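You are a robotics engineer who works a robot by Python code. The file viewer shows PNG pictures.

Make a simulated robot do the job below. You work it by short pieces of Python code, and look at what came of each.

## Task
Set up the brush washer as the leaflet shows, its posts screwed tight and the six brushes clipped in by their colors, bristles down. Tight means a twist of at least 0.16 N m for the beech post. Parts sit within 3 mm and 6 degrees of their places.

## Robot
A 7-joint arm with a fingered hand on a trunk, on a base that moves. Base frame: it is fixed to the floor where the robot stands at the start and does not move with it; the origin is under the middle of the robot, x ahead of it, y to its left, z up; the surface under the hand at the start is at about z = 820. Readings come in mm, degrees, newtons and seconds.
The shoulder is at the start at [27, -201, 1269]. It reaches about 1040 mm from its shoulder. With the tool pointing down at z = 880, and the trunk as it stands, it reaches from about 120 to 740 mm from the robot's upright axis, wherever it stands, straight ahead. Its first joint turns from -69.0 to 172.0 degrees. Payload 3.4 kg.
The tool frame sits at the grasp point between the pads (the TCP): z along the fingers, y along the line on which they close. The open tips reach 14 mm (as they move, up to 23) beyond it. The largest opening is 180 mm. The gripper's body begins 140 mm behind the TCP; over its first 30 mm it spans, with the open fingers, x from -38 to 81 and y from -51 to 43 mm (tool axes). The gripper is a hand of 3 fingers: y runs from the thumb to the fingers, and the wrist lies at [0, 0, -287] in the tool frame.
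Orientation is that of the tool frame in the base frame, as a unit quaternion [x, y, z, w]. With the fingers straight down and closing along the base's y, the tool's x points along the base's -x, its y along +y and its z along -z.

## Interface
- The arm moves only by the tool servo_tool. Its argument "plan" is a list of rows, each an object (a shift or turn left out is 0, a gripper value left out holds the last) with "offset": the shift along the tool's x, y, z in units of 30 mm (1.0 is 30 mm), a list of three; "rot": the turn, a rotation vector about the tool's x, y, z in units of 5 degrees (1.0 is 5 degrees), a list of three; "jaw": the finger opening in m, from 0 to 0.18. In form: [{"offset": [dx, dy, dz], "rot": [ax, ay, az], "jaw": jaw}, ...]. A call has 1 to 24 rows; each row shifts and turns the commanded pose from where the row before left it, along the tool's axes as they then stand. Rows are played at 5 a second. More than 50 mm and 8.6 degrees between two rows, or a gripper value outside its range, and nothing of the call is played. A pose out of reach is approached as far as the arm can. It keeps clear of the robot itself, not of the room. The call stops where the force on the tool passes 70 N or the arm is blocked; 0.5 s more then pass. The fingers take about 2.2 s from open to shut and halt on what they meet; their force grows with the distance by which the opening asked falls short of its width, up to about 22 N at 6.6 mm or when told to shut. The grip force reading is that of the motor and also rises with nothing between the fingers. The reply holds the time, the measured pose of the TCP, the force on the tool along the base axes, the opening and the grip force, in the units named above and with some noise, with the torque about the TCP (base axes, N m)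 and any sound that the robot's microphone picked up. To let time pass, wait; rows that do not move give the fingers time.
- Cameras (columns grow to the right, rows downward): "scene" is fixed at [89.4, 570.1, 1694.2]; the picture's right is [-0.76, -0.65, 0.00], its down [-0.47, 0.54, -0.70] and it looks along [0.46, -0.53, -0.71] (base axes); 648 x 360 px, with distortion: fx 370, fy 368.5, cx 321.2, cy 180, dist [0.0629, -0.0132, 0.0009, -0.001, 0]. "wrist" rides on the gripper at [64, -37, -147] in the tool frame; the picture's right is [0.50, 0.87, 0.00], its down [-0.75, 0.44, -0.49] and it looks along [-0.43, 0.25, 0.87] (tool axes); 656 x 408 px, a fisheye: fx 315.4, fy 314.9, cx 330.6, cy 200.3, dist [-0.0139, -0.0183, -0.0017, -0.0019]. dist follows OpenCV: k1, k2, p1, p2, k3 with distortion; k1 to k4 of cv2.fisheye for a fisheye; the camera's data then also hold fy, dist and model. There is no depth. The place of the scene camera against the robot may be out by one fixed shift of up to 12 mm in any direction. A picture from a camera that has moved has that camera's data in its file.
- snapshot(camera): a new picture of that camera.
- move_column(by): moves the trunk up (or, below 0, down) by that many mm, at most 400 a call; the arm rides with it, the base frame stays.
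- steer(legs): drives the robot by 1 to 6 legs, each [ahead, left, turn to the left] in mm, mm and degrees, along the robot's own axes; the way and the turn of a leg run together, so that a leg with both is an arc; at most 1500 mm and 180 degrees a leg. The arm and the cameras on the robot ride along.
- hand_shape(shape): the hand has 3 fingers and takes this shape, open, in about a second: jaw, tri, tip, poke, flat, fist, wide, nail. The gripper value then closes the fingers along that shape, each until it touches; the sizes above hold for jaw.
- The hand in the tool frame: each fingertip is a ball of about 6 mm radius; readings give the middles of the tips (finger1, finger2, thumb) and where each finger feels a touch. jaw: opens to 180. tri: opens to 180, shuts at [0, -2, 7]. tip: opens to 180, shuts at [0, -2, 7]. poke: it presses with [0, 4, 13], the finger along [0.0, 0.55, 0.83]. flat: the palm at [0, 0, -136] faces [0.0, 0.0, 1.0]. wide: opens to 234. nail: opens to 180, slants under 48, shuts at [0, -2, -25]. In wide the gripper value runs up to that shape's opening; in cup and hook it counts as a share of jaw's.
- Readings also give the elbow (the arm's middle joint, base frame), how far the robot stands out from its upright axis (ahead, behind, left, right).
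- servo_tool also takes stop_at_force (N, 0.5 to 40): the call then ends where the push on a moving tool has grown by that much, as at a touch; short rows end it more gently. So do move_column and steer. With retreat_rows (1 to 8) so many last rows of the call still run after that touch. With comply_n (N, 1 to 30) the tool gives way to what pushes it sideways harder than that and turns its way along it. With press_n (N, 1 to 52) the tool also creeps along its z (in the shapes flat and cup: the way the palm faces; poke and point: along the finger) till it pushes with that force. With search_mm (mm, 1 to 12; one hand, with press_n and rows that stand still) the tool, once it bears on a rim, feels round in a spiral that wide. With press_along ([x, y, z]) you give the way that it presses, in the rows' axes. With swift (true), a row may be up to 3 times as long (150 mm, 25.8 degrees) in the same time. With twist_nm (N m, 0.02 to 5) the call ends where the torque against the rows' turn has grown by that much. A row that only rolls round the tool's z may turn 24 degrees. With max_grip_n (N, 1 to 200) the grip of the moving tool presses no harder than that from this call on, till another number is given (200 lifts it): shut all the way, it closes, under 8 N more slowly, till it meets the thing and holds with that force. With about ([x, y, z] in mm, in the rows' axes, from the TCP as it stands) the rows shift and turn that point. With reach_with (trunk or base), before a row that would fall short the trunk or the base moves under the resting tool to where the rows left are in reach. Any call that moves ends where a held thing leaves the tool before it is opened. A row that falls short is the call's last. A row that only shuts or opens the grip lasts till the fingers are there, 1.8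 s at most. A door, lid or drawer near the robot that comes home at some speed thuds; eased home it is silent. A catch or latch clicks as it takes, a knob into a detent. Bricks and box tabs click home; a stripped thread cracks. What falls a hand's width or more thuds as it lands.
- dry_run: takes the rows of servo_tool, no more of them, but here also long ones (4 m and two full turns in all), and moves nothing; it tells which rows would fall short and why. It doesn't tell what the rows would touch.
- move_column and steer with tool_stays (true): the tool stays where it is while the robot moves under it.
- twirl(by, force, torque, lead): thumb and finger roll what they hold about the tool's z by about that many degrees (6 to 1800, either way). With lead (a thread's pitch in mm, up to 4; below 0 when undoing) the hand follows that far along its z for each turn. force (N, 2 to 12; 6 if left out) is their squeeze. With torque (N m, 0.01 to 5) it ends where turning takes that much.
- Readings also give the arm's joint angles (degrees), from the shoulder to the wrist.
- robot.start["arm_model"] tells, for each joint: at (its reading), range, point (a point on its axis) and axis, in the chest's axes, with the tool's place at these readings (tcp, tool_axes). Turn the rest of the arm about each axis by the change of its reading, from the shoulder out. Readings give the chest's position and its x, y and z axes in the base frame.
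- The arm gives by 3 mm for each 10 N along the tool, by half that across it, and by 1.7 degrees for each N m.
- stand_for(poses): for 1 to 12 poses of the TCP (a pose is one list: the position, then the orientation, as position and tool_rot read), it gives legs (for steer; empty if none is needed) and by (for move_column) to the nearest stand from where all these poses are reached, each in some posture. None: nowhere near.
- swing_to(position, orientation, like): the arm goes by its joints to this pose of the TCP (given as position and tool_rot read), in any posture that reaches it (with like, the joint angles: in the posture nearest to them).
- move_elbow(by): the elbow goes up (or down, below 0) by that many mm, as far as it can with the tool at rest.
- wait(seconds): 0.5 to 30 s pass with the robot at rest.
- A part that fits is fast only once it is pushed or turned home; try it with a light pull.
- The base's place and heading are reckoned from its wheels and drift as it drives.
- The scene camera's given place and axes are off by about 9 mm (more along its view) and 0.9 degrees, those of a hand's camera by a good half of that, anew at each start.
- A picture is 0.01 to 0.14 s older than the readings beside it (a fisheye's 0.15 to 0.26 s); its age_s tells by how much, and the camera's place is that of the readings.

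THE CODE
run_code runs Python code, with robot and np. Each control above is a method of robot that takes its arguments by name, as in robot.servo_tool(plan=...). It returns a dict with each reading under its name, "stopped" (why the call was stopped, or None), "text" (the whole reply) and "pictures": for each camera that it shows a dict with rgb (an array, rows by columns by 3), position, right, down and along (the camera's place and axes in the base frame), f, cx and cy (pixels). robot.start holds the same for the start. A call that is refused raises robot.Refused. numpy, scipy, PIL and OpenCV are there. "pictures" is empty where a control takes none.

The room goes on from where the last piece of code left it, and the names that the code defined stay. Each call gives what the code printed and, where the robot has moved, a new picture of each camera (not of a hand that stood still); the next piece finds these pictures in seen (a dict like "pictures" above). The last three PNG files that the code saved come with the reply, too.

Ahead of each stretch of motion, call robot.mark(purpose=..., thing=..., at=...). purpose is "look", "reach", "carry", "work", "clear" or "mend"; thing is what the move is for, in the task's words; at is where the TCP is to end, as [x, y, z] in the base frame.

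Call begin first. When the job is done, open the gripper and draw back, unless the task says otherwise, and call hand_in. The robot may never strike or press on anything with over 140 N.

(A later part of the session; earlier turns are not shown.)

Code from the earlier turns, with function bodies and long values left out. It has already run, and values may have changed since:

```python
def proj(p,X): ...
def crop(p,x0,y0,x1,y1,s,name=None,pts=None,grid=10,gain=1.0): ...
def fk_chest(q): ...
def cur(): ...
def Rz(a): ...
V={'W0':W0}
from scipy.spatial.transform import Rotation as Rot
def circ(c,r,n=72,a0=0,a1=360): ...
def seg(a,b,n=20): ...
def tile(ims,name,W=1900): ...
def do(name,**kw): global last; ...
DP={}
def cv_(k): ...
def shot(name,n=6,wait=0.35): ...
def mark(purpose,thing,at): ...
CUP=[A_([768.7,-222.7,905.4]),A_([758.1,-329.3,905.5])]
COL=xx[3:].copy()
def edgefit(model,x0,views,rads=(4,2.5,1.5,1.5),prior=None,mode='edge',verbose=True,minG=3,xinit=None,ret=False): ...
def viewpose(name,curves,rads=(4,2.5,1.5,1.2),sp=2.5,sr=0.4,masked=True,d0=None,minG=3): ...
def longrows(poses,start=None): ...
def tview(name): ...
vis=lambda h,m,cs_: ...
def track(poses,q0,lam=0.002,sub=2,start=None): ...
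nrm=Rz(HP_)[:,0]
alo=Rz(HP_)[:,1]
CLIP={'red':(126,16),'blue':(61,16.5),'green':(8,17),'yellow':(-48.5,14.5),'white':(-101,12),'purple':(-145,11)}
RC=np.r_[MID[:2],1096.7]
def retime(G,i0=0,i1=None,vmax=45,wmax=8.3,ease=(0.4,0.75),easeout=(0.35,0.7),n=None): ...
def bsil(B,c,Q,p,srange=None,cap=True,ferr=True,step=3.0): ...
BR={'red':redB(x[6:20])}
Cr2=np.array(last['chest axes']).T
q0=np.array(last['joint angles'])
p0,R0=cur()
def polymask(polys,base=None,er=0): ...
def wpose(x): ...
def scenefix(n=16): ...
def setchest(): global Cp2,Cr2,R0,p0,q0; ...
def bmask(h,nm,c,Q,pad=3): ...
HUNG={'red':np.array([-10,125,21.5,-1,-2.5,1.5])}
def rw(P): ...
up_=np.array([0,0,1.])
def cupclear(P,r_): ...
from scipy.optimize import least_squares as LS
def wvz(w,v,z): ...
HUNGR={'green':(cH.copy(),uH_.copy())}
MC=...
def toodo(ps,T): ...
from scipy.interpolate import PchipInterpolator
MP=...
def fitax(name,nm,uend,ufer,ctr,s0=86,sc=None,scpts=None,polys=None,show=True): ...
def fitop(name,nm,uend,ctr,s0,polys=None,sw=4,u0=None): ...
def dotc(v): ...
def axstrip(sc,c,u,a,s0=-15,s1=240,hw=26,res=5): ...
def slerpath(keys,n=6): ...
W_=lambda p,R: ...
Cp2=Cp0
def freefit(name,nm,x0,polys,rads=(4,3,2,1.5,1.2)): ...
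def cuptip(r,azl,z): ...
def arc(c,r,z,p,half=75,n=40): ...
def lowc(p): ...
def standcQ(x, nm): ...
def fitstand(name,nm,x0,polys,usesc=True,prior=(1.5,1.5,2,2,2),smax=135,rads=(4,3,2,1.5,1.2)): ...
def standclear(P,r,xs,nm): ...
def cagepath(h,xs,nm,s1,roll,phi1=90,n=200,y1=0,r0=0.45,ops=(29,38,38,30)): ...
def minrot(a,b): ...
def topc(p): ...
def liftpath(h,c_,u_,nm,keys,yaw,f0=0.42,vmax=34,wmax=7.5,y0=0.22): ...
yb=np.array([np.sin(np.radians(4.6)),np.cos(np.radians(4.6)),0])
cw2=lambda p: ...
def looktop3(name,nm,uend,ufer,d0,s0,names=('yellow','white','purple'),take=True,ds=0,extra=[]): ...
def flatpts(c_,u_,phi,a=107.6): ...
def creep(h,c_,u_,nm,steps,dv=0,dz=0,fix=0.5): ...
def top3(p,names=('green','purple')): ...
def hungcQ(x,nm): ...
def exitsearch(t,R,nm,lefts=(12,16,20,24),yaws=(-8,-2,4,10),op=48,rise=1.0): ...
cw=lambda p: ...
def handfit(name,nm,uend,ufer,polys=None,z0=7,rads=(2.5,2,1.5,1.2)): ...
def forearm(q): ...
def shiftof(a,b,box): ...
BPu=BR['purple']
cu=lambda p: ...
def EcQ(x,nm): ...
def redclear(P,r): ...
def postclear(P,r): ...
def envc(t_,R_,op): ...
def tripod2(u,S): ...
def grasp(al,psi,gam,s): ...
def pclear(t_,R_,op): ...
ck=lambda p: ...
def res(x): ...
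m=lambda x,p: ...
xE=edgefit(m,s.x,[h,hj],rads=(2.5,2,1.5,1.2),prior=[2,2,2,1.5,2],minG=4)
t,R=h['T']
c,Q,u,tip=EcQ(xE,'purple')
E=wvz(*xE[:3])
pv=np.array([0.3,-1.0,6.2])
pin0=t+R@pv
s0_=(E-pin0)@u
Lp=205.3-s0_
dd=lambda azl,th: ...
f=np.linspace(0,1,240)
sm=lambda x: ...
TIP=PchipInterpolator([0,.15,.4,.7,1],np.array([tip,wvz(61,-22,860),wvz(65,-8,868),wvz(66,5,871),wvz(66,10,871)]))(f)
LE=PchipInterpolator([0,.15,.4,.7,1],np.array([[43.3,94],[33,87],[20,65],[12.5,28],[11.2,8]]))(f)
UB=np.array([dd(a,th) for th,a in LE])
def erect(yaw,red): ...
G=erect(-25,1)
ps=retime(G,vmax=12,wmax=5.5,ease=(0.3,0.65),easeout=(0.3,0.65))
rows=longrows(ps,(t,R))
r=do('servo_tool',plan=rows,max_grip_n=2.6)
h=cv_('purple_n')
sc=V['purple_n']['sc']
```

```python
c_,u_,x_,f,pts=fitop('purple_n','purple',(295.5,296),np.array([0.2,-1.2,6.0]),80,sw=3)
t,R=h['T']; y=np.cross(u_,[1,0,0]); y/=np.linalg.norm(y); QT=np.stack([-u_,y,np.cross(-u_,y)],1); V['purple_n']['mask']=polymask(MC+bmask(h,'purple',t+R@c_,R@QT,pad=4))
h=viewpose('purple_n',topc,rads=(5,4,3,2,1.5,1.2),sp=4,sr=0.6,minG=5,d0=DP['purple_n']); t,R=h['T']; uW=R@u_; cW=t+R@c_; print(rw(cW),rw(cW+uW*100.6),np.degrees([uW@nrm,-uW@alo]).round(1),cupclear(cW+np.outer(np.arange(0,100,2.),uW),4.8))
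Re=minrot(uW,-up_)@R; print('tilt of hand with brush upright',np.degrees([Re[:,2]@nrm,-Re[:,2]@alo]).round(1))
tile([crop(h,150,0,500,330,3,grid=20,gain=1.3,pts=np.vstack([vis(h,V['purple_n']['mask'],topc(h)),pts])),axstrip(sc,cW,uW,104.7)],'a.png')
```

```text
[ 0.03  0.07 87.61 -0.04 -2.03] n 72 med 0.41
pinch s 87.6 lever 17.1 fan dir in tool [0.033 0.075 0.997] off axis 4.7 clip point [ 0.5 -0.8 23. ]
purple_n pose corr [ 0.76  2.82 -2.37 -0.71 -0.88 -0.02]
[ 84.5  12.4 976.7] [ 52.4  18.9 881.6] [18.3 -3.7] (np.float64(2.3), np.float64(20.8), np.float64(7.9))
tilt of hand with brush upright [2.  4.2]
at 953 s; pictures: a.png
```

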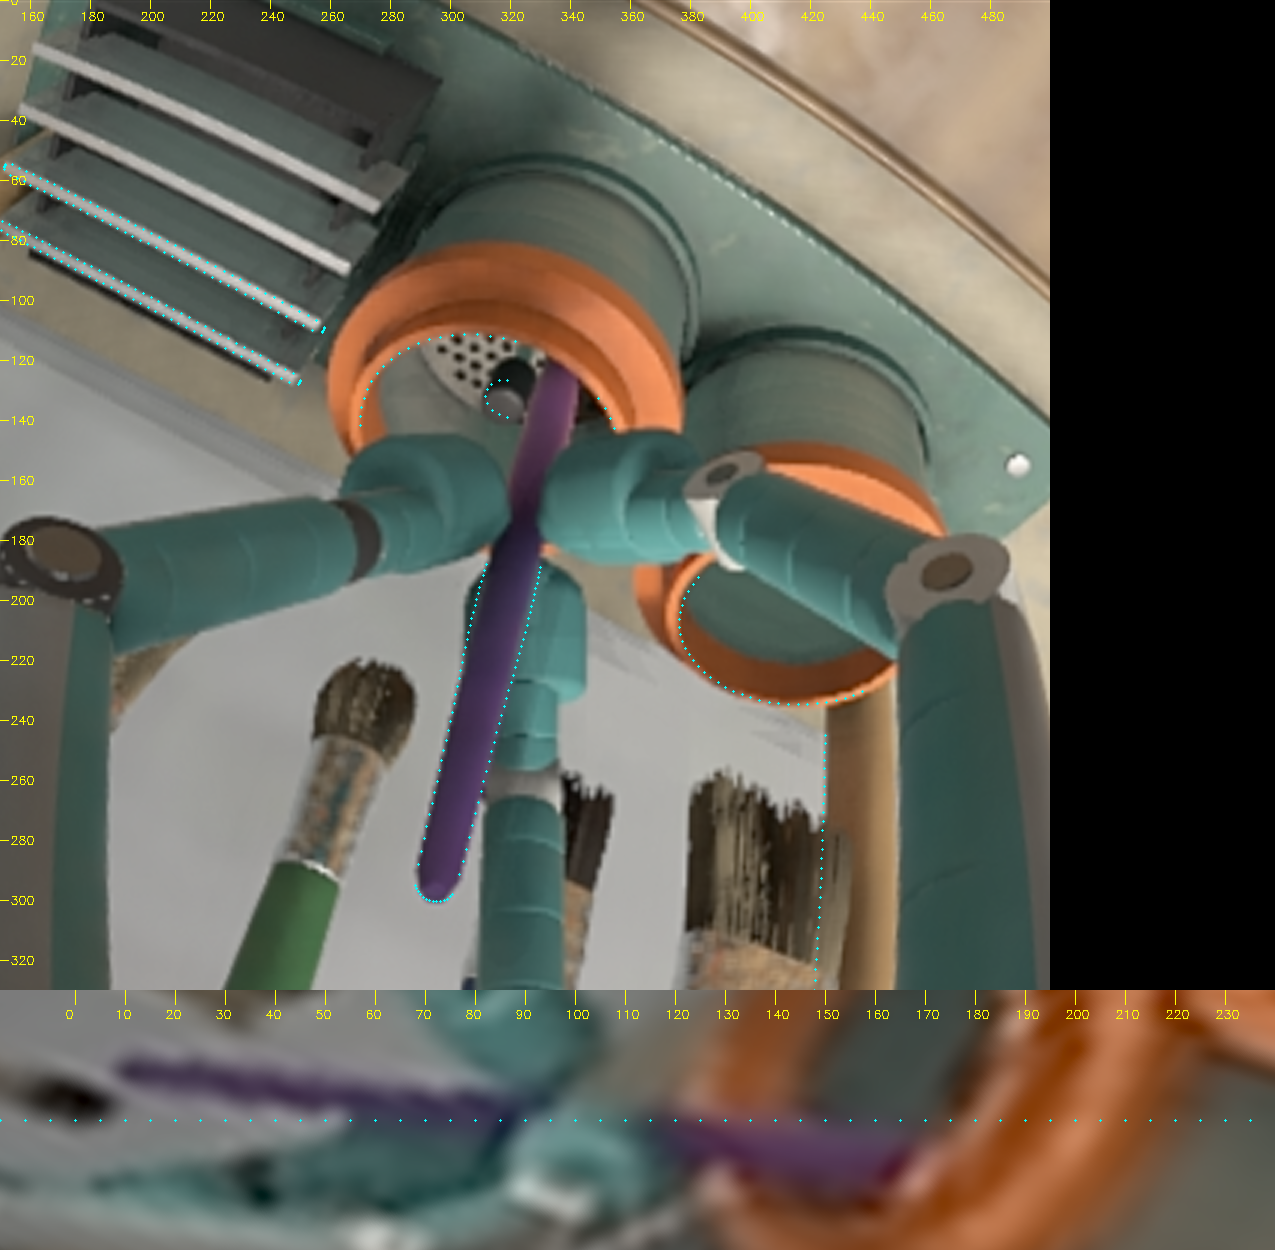

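```python
def fit2(name,nm,x0,sr_w=(4,135),sr_s=((4,70),(125,150)),polys=None,ctr=None,scw=0.5,uend=None,send=None):
    # x: pinch x,y (tool, at z=6), s there, direction x,y ; plus scene shift (2 px terms)
    h=cv_(name); h['mask']=polymask(polys or MP); t,R=h['T']; sc=V[name]['sc']; a=BR[nm]['a']; sc['mask']=np.ones(sc['rgb'].shape[:2],np.float32)
    def cQ(x):
        u=np.array([x[3],x[4],1.]); u/=np.linalg.norm(u); y=np.cross(u,[0.3,1,0]); y/=np.linalg.norm(y); return np.r_[x[:2],6.0]+u*(a-x[2]),np.stack([-u,y,np.cross(-u,y)],1),u
    rg,dn=np.array(sc['right']),np.array(sc['down'])
    if uend is not None:
        def res(x):
            c,Q,u=cQ(x); Ew=t+R@(c-u*(a-0.5)); return np.r_[proj(h,Ew[None])[0]-uend,2*(proj(sc,Ew[None])[0]-send),(x[:2]-x0[:2])*2]
        x0=np.r_[LS(res,x0[:5]).x]
    def m(x,p):
        c,Q,u=cQ(x); cw,Qw=t+R@c,R@Q
        if p is h: return bsil(BR[nm],cw,Qw,p,srange=sr_w,step=2,ferr=sr_w[1]>150)
        return sum([bsil(BR[nm],cw+x[5]*rg+x[6]*dn,Qw,p,srange=r_,step=4,ferr=False,cap=(i==0)) for i,r_ in enumerate(sr_s)],[])
    x=edgefit(m,np.r_[x0[:5],0,0],[h,sc],rads=(2.5,2,1.5,1.2),prior=[0.5,0.5,3,.08,.08,0.8,0.8],minG=4); c,Q,u=cQ(x)
    print('pinch s %.1f lever %.1f'%(x[2],a-x[2]),u.round(3),'off axis %.1f'%np.degrees(np.arccos(u[2]))); return c,u,x,vis(h,h['mask'],m(x,h)),np.vstack([proj(sc,q) for q in m(x,sc)])
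c_,u_,x_,pts,pts2=fit2('purple_n','purple',np.array([0.0,-1.6,80,0.12,0.03]),uend=(295.5,296),send=(353,70.9),sr_w=(4,128))
uW=R@u_; cW=t+R@c_; print(rw(cW),rw(cW+uW*100.6),np.degrees([uW@nrm,-uW@alo]).round(1),cupclear(cW+np.outer(np.arange(0,100,2.),uW),4.8)); Re=minrot(uW,-up_)@R; print('tilt of hand with brush upright',np.degrees([Re[:,2]@nrm,-Re[:,2]@alo]).round(1))
tile([crop(h,250,90,400,320,4,grid=20,gain=1.3,pts=pts),crop(sc,330,60,370,115,14,grid=10,gain=1.5,pts=pts2),axstrip(sc,cW,uW,104.7)],'a.png')
```

```text
[-0.18 -2.32 78.9   0.17  0.03  0.06  0.63] n 131 med 0.21
pinch s 78.9 lever 25.8 [0.167 0.034 0.985] off axis 9.8
[ 84.9  11.6 967.6] [ 65.8  13.7 868.9] [10.9 -1.2] (np.float64(10.8), np.float64(10.5), np.float64(-0.5))
tilt of hand with brush upright [9.6 1.7]
at 953 s; pictures: a.png
```

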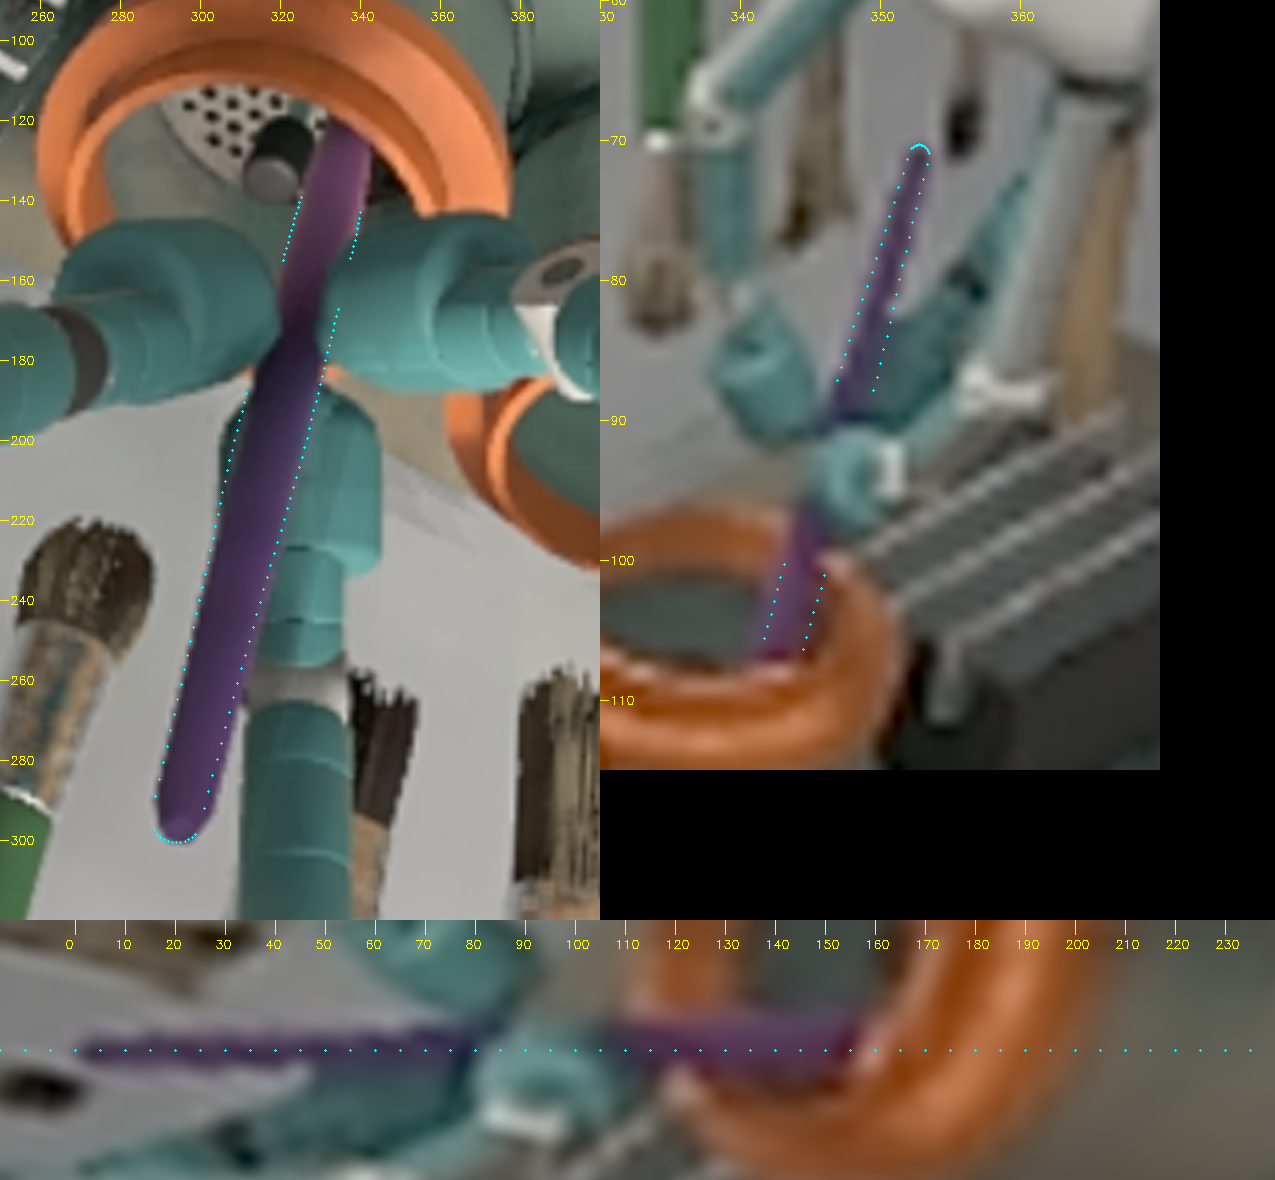

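```python
setchest(); k0=rw(cW); rows,ps=liftpath(h,c_,u_,'purple',[[k0[0]+1.5,k0[1],k0[2]+25],[k0[0]+10,k0[1],k0[2]+72],[110,10,1099]],-27); print([envc(t_,R_,10)['red'] for t_,R_ in ps]); Re=minrot(ps[-1][1][:,2],-up_)@ps[-1][1]; print((np.degrees(np.arctan2(Re[1,1],Re[0,1]))+95.65)-360)
```

```text
8 0.001152943421644858 [  94.   52.  -67.   61. -108.  107.  122.]
[ 85.1  11.6 974.2] tip [ 66.5  13.7 878. ] [10.4, 11.1, -0.1] {'blue': 27.0, 'rail': 23.3, 'green': 29.6, 'yellow': 47.9, 'white': 87.7}
[ 86.2  11.6 990.5] tip [ 67.6  13.7 894.3] [11.5, 12.9, 1.9] {'blue': 28.9, 'rail': 22.7, 'green': 34.5, 'yellow': 48.4, 'white': 89.8}
[  89.9   11.6 1016. ] tip [ 71.3  13.7 919.8] [25.2, 93.6, 2.9] {'blue': 31.1, 'rail': 28.8, 'green': 36.4, 'yellow': 68.0, 'white': 96.8}
[  95.6   11.6 1042.7] tip [ 79.9  13.4 946. ] [51.5, 93.6, 19.1] {'blue': 31.3, 'rail': 33.9, 'green': 35.2, 'yellow': 73.0, 'white': 104.0}
[ 100.3   11.3 1063.4] tip [ 91.7  12.3 965.8] [74.4, 93.6, 38.9] {'blue': 27.9, 'rail': 34.3, 'green': 29.0, 'yellow': 71.7, 'white': 108.1}
[ 104.6   10.8 1080.1] tip [101.7  11.1 982.1] [93.5, 93.6, 55.6] {'blue': 26.9, 'rail': 38.6, 'green': 24.3, 'yellow': 69.3, 'white': 112.2}
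[ 108.1   10.3 1092.6] tip [107.7  10.3 994.6] [107.3, 93.6, 68.8] {'blue': 29.8, 'rail': 45.0, 'green': 22.6, 'yellow': 66.0, 'white': 115.4}
[ 110.   10. 1099.] tip [ 110.   10. 1001.] [114.0, 93.6, 75.5] {'blue': 32.6, 'rail': 49.0, 'green': 22.8, 'yellow': 64.6, 'white': 115.3}
[63.6, 69.4, 75.7, 79.3, 80.6, 83.0, 86.3, 88.9]
-205.75123957600178
at 953 s; pictures: none, as the robot has not moved
```

```python
rows,ps=liftpath(h,c_,u_,'purple',[[k0[0]-1.5,k0[1],k0[2]+25],[k0[0]+6,k0[1],k0[2]+72],[110,10,1099]],-27,vmax=28,y0=0.3)
mark('carry','purple brush',toodo(ps,(t,R))[-1][0]); r=do('servo_tool',plan=rows,max_grip_n=6.0)
h=shot('purple_o',12,wait=0.3); V['purple_o']['sc']=scenefix(); sc=V['purple_o']['sc']; sc['position']=np.array(V['green_a']['sc']['position']); DP['purple_o']=np.array([0.5,2,-1.5,0,0,0]); h=cv_('purple_o'); f=tview('purple_o'); y=np.cross(u_,[1,0,0]); y/=np.linalg.norm(y); QT=np.stack([-u_,y,np.cross(-u_,y)],1)
tile([crop(h,150,40,500,400,3.2,grid=20,gain=1.3,pts=np.vstack([proj(f,c) for c in bsil(BPu,c_,QT,f,srange=(4,158))]+[proj(h,c) for c in topc(h)])),crop(sc,320,0,390,110,9,grid=10,gain=1.5)],'a.png')
```

```text
9 0.0012400396548001744 [  94.   52.  -67.   61. -108.  107.  122.]
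[ 84.3  11.6 972.7] tip [ 65.7  13.7 876.5] [9.6, 11.5, 0.4] {'blue': 26.1, 'rail': 23.1, 'green': 28.9, 'yellow': 47.2, 'white': 87.1}
[ 83.5  11.6 985.4] tip [ 64.9  13.7 889.2] [8.8, 14.5, 3.5] {'blue': 26.2, 'rail': 19.9, 'green': 28.6, 'yellow': 46.1, 'white': 87.0}
[  84.3   11.6 1005.8] tip [ 65.6  13.7 909.6] [14.2, 93.6, 6.5] {'blue': 27.0, 'rail': 21.5, 'green': 32.5, 'yellow': 62.3, 'white': 88.5}
[  88.9   11.6 1030.4] tip [ 70.6  13.7 934.2] [36.7, 93.6, 10.4] {'blue': 29.2, 'rail': 30.8, 'green': 34.6, 'yellow': 67.0, 'white': 97.5}
[  93.6   11.5 1051.1] tip [ 80.3  13.  954. ] [58.7, 93.6, 27.1] {'blue': 26.8, 'rail': 30.7, 'green': 31.4, 'yellow': 70.6, 'white': 102.3}
[  98.7   11.1 1068.6] tip [ 91.8  11.9 970.8] [78.8, 93.6, 43.9] {'blue': 24.8, 'rail': 32.4, 'green': 26.1, 'yellow': 69.9, 'white': 106.8}
[ 103.7   10.7 1083.1] tip [101.5  10.9 985.1] [96.0, 93.6, 58.6] {'blue': 25.8, 'rail': 38.5, 'green': 22.8, 'yellow': 68.5, 'white': 111.5}
[ 107.8   10.2 1093.7] tip [107.5  10.3 995.7] [108.1, 93.6, 69.8] {'blue': 29.7, 'rail': 45.0, 'green': 22.2, 'yellow': 65.7, 'white': 115.2}
[ 110.   10. 1099.] tip [ 110.   10. 1001.] [114.0, 93.6, 75.5] {'blue': 32.6, 'rail': 49.0, 'green': 22.8, 'yellow': 64.6, 'white': 115.3}
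t 955.0 stopped: None | pos [696.4, -311.0, 1134.9] z [ 0.111 -0.106 -0.988] y [ 0.521  0.853 -0.033] F [0.3, 0.5, 0.2] T [0.05, -0.01, -0.01] open 9.4 gf 4.7
   q [94.3, 52.2, -66.3, 62.7, -108.0, 107.6, 123.2] tips [[7.0, 4.7, 5.8], [-7.0, 4.4, 6.8], [-0.5, -9.8, 6.8]]
    {'touch': [[3.8, 0.6, 6.9], [-4.6, 0.2, 6.7], [0.1, -5.8, 5.9]], "joints allow a turn about the tool's z of": [50.0, -290.0]}
scene shift [ 0.49 -1.43]
at 955 s; pictures: scene, wrist, a.png
```

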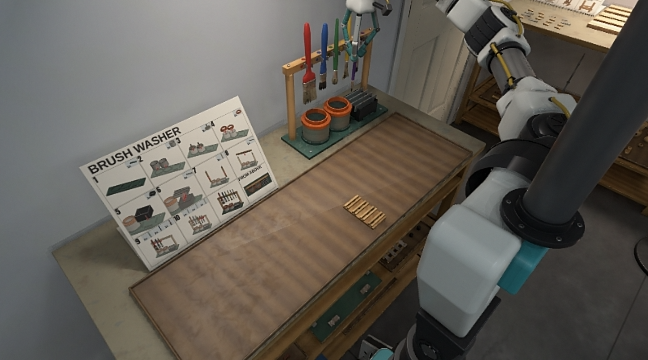

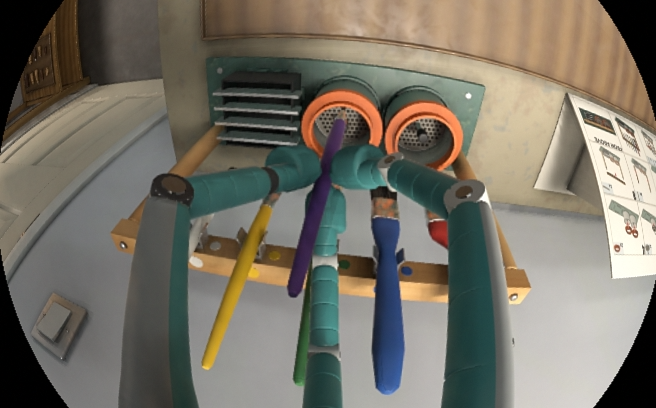

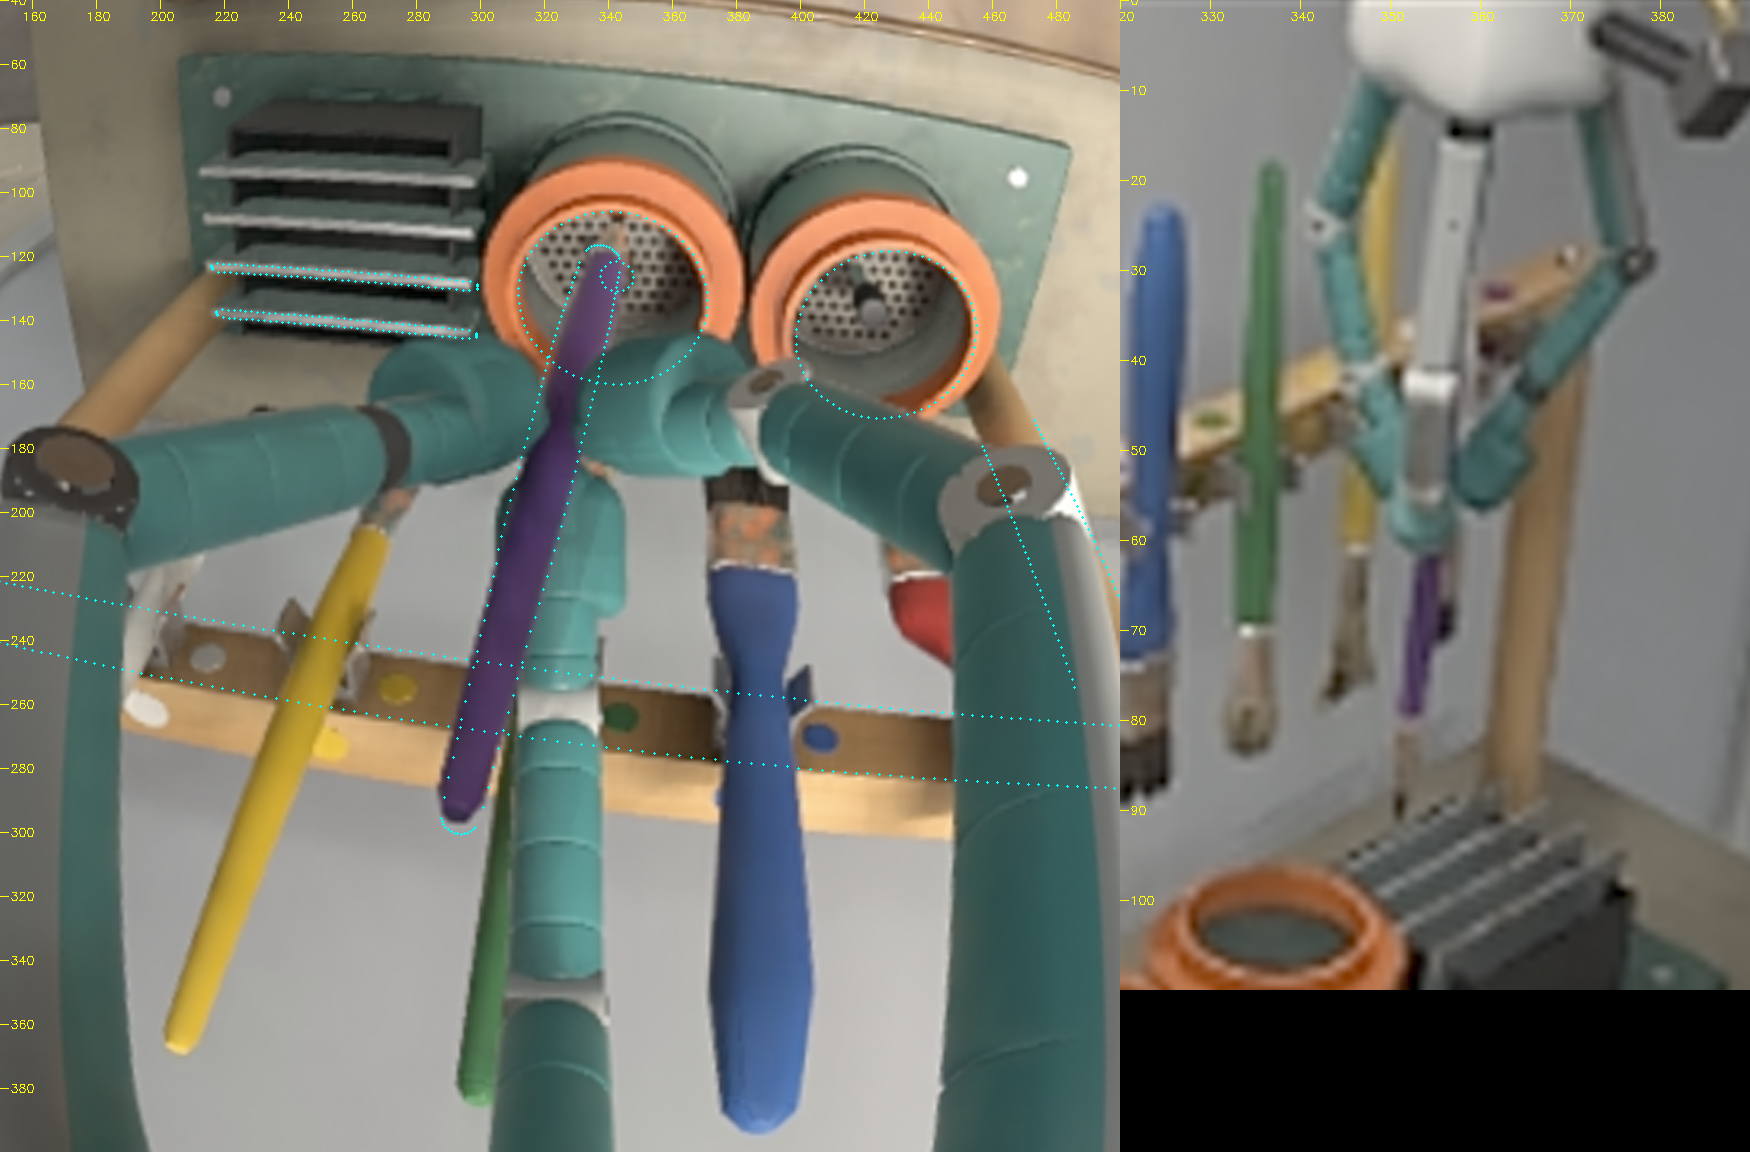

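```python
c_,u_,x_,f,pts=fitax('purple_o','purple',(293,292),(338,122),np.array([-0.1,-1.0,6.0]),78)
t,R=h['T']; y=np.cross(u_,[1,0,0]); y/=np.linalg.norm(y); QT=np.stack([-u_,y,np.cross(-u_,y)],1)
def fr(p,names=('yellow','white')):
    L=lambda w_,z_:np.array([RC-w_*nrm+v*alo+[0,0,z_] for v in np.arange(-195,196,3.)])
    return [L(12,12),L(-12,12),L(12,-12)]+[dotc(CLIP[n][0]) for n in names]+[circ((*CUP[i][:2],921.5),COL[1],60) for i in (0,1)]
def hungmask(h,pad=5):
    out=sum([bmask(h,n,*wpose(HUNG[n]),pad=pad) for n in ('red','blue')],[])
    for n,(c,u) in HUNGR.items():
        if n=='purple' and not PURPLE_HUNG: continue
        y=np.cross(u,nrm); y/=np.linalg.norm(y); out+=bmask(h,n,c,np.stack([u,y,np.cross(u,y)],1),pad=pad)
    return out
PURPLE_HUNG=False
V['purple_o']['mask']=polymask(MC+bmask(h,'purple',t+R@c_,R@QT,pad=4)+hungmask(h)); h=viewpose('purple_o',fr,rads=(5,4,3,2,1.5,1.2),sp=4,sr=0.6,minG=5,d0=DP['purple_o']); t,R=h['T']; uW=R@u_; cW=t+R@c_; print(rw(cW),np.degrees([uW@nrm,-uW@alo]).round(1))
setchest(); Rg=minrot(R@u_,-up_)@R; tg=wvz(23,CLIP['purple'][0],RC[2])-Rg@(c_-2*u_); print(envc(tg,Rg,9)); S_=(fk_chest(q0)[2]@Cr2.T+Cp2)[1]+(t-p0)
for d in (156,180,210,240): print(d,np.linalg.norm(tg-Rg[:,2]*287-(S_-yb*d)).round(0))
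print([min(envc(t-alo*d,R,9).values()) for d in range(0,200,10)])
tile([crop(h,100,40,540,400,3,grid=20,gain=1.3,pts=np.vstack([pts,vis(h,V['purple_o']['mask'],fr(h))])),axstrip(sc,cW,uW,104.7)],'a.png')
```

```text
[ 0.16  0.06 78.46 -0.14 -2.  ] n 123 med 0.29
pinch s 78.5 lever 26.2 fan dir in tool [0.156 0.055 0.986] off axis 9.5 clip point [ 4.  -0.6 31.9]
purple_o pose corr [-1.98  3.7  -2.37  0.01 -0.73 -0.2 ]
[ 110.    10.4 1100. ] [ 0.9 -1.5]
{'blue': 130.9, 'rail': 1.5, 'green': 89.0, 'yellow': 41.3, 'white': 9.5, 'red': 197.0, 'ring': 207.3, 'post': 32.6}
156 715.0
180 708.0
210 702.0
240 696.0
[22.8, 20.7, 21.4, 24.7, 30.1, 25.7, 22.0, 21.1, 22.9, 27.2, 33.3, 29.2, 27.4, 27.9, 30.8, 35.6, 41.8, 49.0, 51.4, 53.3]
at 955 s; pictures: a.png
```

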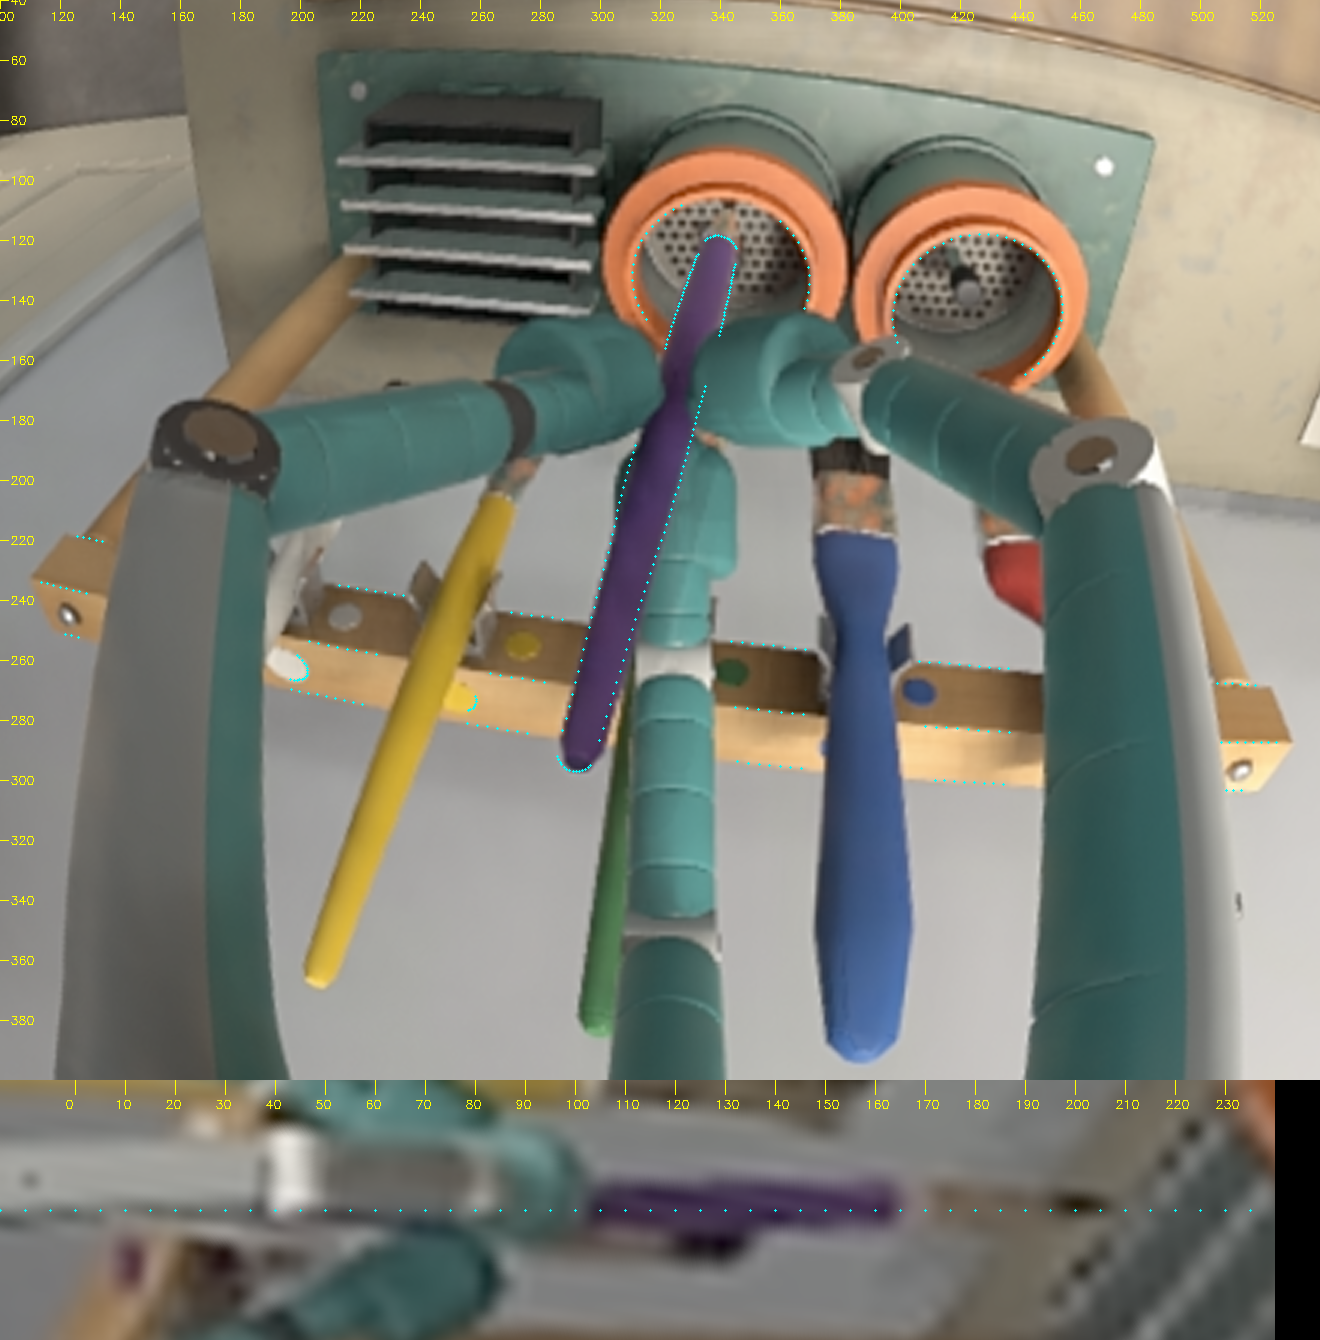

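```python
mark('carry','purple brush',cur()[0]+[-13,-169,0]); r=do('steer',legs=[[0,-170,0]]); print(r['robot x, y, heading'])
h=shot('purple_p',12,wait=0.3); V['purple_p']['sc']=scenefix(); sc=V['purple_p']['sc']; sc['position']=np.array(V['green_a']['sc']['position']); DP['purple_p']=DP['purple_o'].copy(); h=cv_('purple_p'); f=tview('purple_p')
tile([crop(h,150,40,540,400,3.2,grid=20,gain=1.3,pts=np.vstack([proj(f,c) for c in bsil(BPu,c_,QT,f,srange=(4,158))]+[proj(h,c) for c in fr(h,('yellow','white','purple'))])),crop(sc,340,0,410,90,9,grid=10,gain=1.5)],'a.png')
```

```text
t 957.4 stopped: None | pos [685.8, -480.0, 1134.0] z [ 0.112 -0.104 -0.988] y [ 0.518  0.855 -0.031] F [-0.6, 0.1, 0.7] T [-0.02, -0.02, 0.03] open 9.7 gf 4.5
   q [94.2, 52.2, -66.3, 62.8, -108.0, 107.5, 123.2] tips [[8.1, 4.3, 5.8], [-6.5, 3.8, 5.9], [-0.5, -9.8, 6.8]]
    {'touch': [[4.4, 1.1, 6.4], [-4.7, 1.3, 6.2], [-0.3, -5.9, 5.5]]}
[73.4, 3.3, -3.9]
scene shift [ 0.49 -1.34]
at 957 s; pictures: scene, wrist, a.png
```

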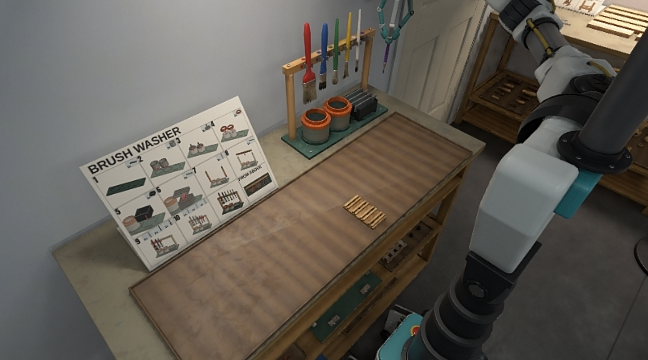

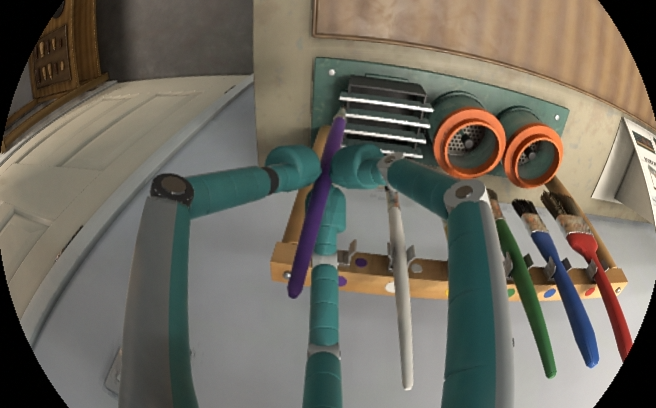

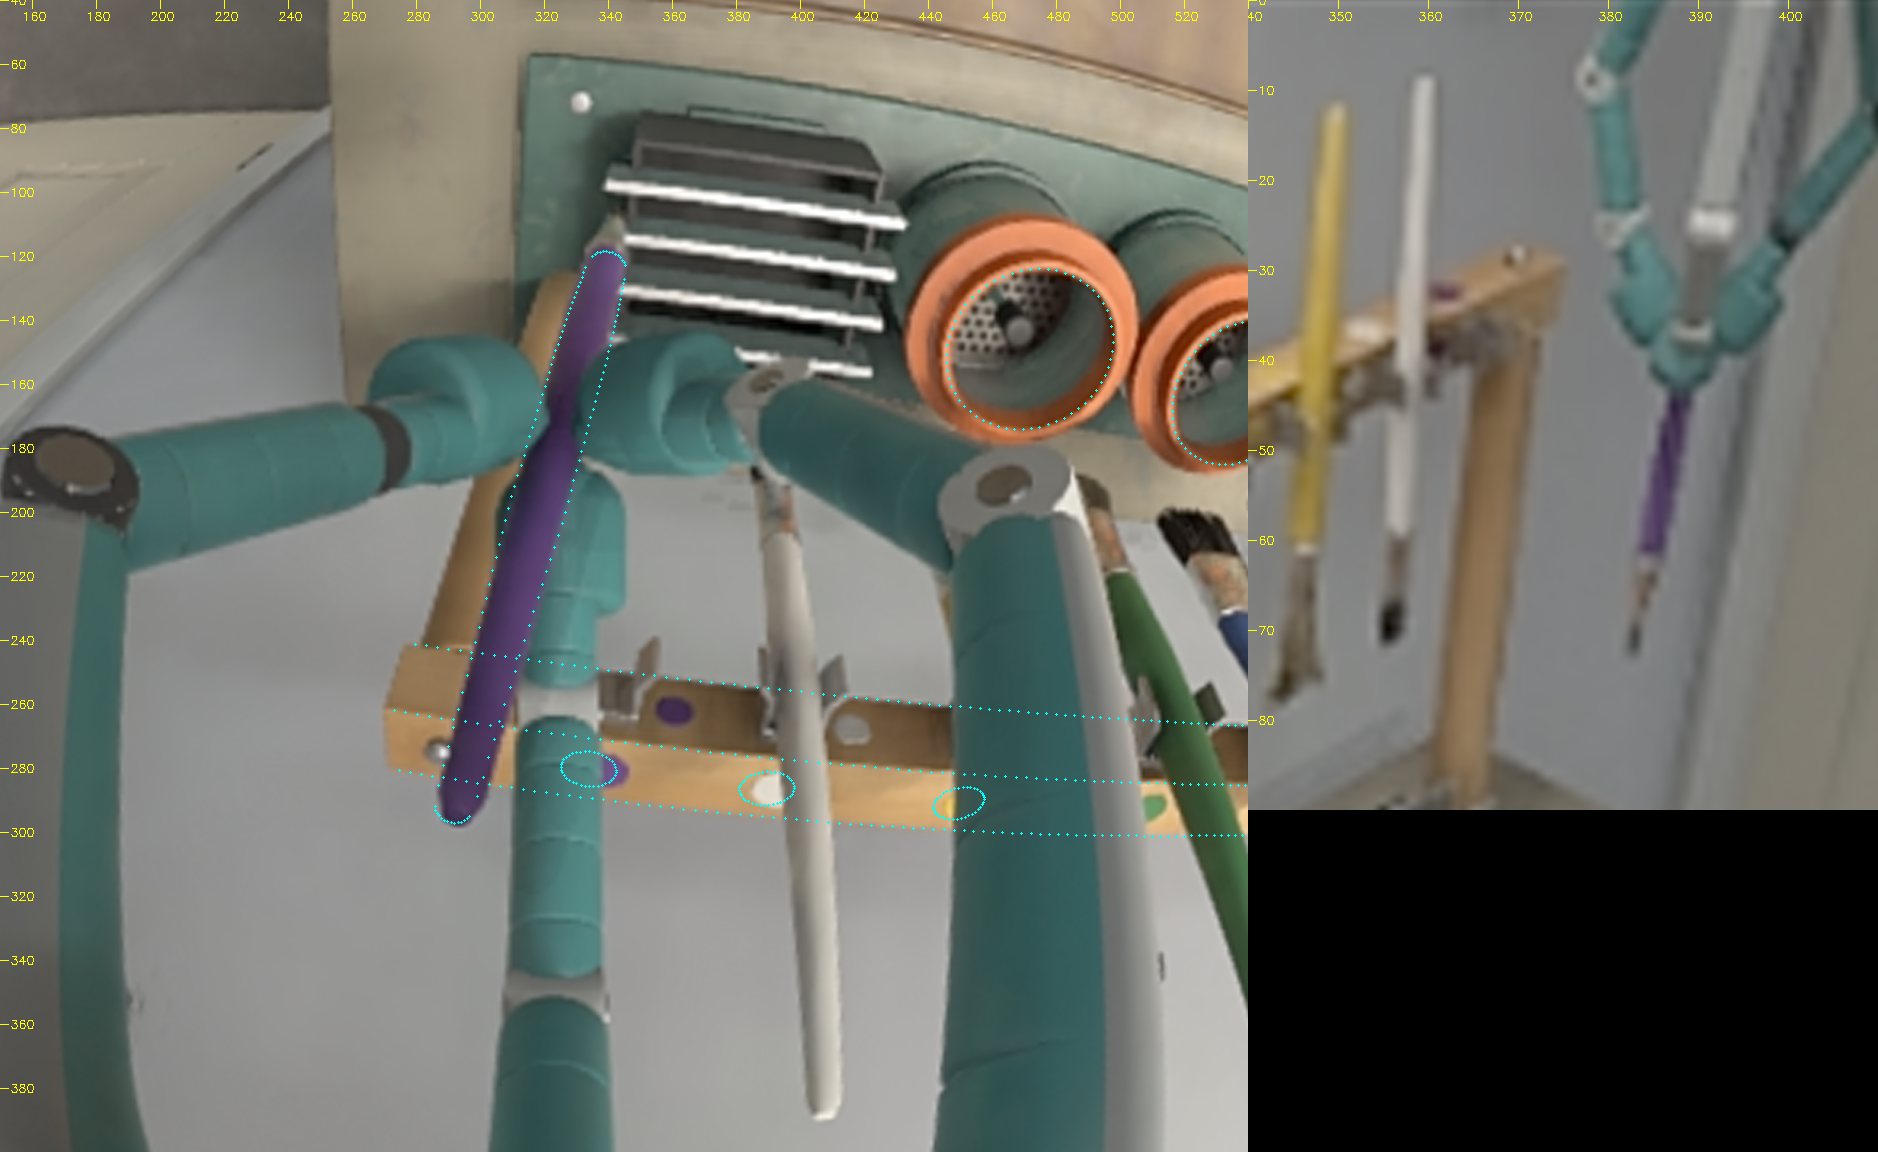

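```python
t,R=h['T']; V['purple_p']['mask']=polymask(MC+bmask(h,'purple',t+R@c_,R@QT,pad=4)+hungmask(h)); frp=lambda p:fr(p,('green','white','purple'))+[seg(RC+[0,0,-12]-12*nrm-200*alo,RC+[0,0,12]-12*nrm-200*alo,8),seg(RC+[0,0,12]-12*nrm-200*alo,RC+[0,0,12]+12*nrm-200*alo,8)]
h=viewpose('purple_p',frp,rads=(5,4,3,2,1.5,1.2),sp=4,sr=0.6,minG=5,d0=DP['purple_o']); t,R=h['T']; c_,u_,x_,f,pts=fitax('purple_p','purple',(293,292),(338,122),np.array([-0.1,-1.0,6.0]),78.5); uW=R@u_; cW=t+R@c_; print(rw(cW),np.degrees([uW@nrm,-uW@alo]).round(1))
HUNGR['purple']=(wvz(23,CLIP['purple'][0],RC[2]+2),up_.copy())
for yaw in (-6,0,6,12):
    Rg=Rz(yaw)@minrot(R@u_,-up_)@R; tg=wvz(23,CLIP['purple'][0],RC[2])-Rg@(c_-2*u_); print('yaw',yaw,[{k:v for k,v in envc(tg,Rg,op).items() if k in('rail','white','purple')} for op in (9,29)]); b=exitsearch(tg,Rg,'purple',lefts=(-14,-20,-26),yaws=(-16,-8,0),op=44)
del HUNGR['purple']
tile([crop(h,250,80,540,320,4.5,grid=20,gain=1.3,pts=np.vstack([pts,vis(h,V['purple_p']['mask'],frp(h))])),axstrip(sc,cW,uW,104.7)],'a.png')
```

```text
purple_p pose corr [-0.58  0.42 -3.21  0.43 -0.51 -0.05]
[ 0.17  0.05 77.95 -0.36 -2.14] n 120 med 0.26
pinch s 78.0 lever 26.7 fan dir in tool [0.171 0.046 0.984] off axis 10.2 clip point [ 4.2 -0.9 32.3]
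[ 103.6 -161.  1098.4] [-0.4 -1.8]
yaw -6 [{'rail': 2.3, 'white': 7.0, 'purple': -2.2}, {'rail': 1.9, 'white': 4.4, 'purple': 7.8}]
(4.8, -26, 0, {'blue': 123.2, 'rail': 11.2, 'green': 80.5, 'yellow': 34.4, 'white': 4.8, 'purple': 8.3})
(4.7, -20, -8, {'blue': 122.8, 'rail': 11.2, 'green': 79.9, 'yellow': 34.0, 'white': 4.7, 'purple': 7.8})
(4.7, -26, -8, {'blue': 122.8, 'rail': 11.2, 'green': 79.9, 'yellow': 34.0, 'white': 4.7, 'purple': 11.6})
(4.4, -14, -16, {'blue': 122.3, 'rail': 11.2, 'green': 79.1, 'yellow': 33.0, 'white': 4.4, 'purple': 6.5})
(4.4, -20, -16, {'blue': 122.3, 'rail': 11.2, 'green': 79.1, 'yellow': 33.0, 'white': 4.4, 'purple': 11.6})
yaw 0 [{'rail': 2.3, 'white': 9.8, 'purple': -2.2}, {'rail': 3.1, 'white': 8.1, 'purple': 7.8}]
(8.3, -26, -8, {'blue': 128.8, 'rail': 12.0, 'green': 86.6, 'yellow': 42.0, 'white': 8.3, 'purple': 9.5})
(8.0, -20, -16, {'blue': 128.3, 'rail': 12.0, 'green': 85.7, 'yellow': 41.0, 'white': 8.0, 'purple': 8.5})
(8.0, -26, -16, {'blue': 128.3, 'rail': 12.0, 'green': 85.7, 'yellow': 41.0, 'white': 8.0, 'purple': 11.6})
(4.0, -26, 0, {'blue': 129.2, 'rail': 12.1, 'green': 87.3, 'yellow': 42.4, 'white': 8.5, 'purple': 4.0})
(3.8, -20, -8, {'blue': 128.8, 'rail': 12.0, 'green': 86.6, 'yellow': 42.0, 'white': 8.3, 'purple': 3.8})
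yaw 6 [{'rail': 2.3, 'white': 12.6, 'purple': -2.2}, {'rail': 3.6, 'white': 11.4, 'purple': 7.8}]
(10.3, -26, -16, {'blue': 135.0, 'rail': 13.2, 'green': 93.0, 'yellow': 49.1, 'white': 11.5, 'purple': 10.3})
(5.5, -26, -8, {'blue': 135.6, 'rail': 13.3, 'green': 93.9, 'yellow': 50.1, 'white': 11.6, 'purple': 5.5})
(5.1, -20, -16, {'blue': 135.0, 'rail': 13.2, 'green': 93.0, 'yellow': 49.1, 'white': 11.5, 'purple': 5.1})
(-0.1, -26, 0, {'blue': 135.9, 'rail': 13.3, 'green': 94.6, 'yellow': 50.4, 'white': 11.8, 'purple': -0.1})
(-0.4, -20, -8, {'blue': 135.6, 'rail': 13.3, 'green': 93.9, 'yellow': 50.1, 'white': 11.6, 'purple': -0.4})
yaw 12 [{'rail': 2.2, 'white': 15.6, 'purple': -2.2}, {'rail': 3.6, 'white': 14.5, 'purple': 7.8}]
(6.8, -26, -16, {'blue': 142.2, 'rail': 14.9, 'green': 100.6, 'yellow': 55.6, 'white': 14.9, 'purple': 6.8})
(1.4, -26, -8, {'blue': 142.8, 'rail': 14.9, 'green': 101.6, 'yellow': 56.0, 'white': 15.0, 'purple': 1.4})
(1.1, -20, -16, {'blue': 142.2, 'rail': 14.9, 'green': 100.6, 'yellow': 55.6, 'white': 14.9, 'purple': 1.1})
(-3.6, -26, 0, {'blue': 143.2, 'rail': 15.0, 'green': 102.3, 'yellow': 56.4, 'white': 15.1, 'purple': -3.6})
(-4.4, -20, -8, {'blue': 142.8, 'rail': 14.9, 'green': 101.6, 'yellow': 56.0, 'white': 15.0, 'purple': -4.4})
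at 957 s; pictures: a.png
```

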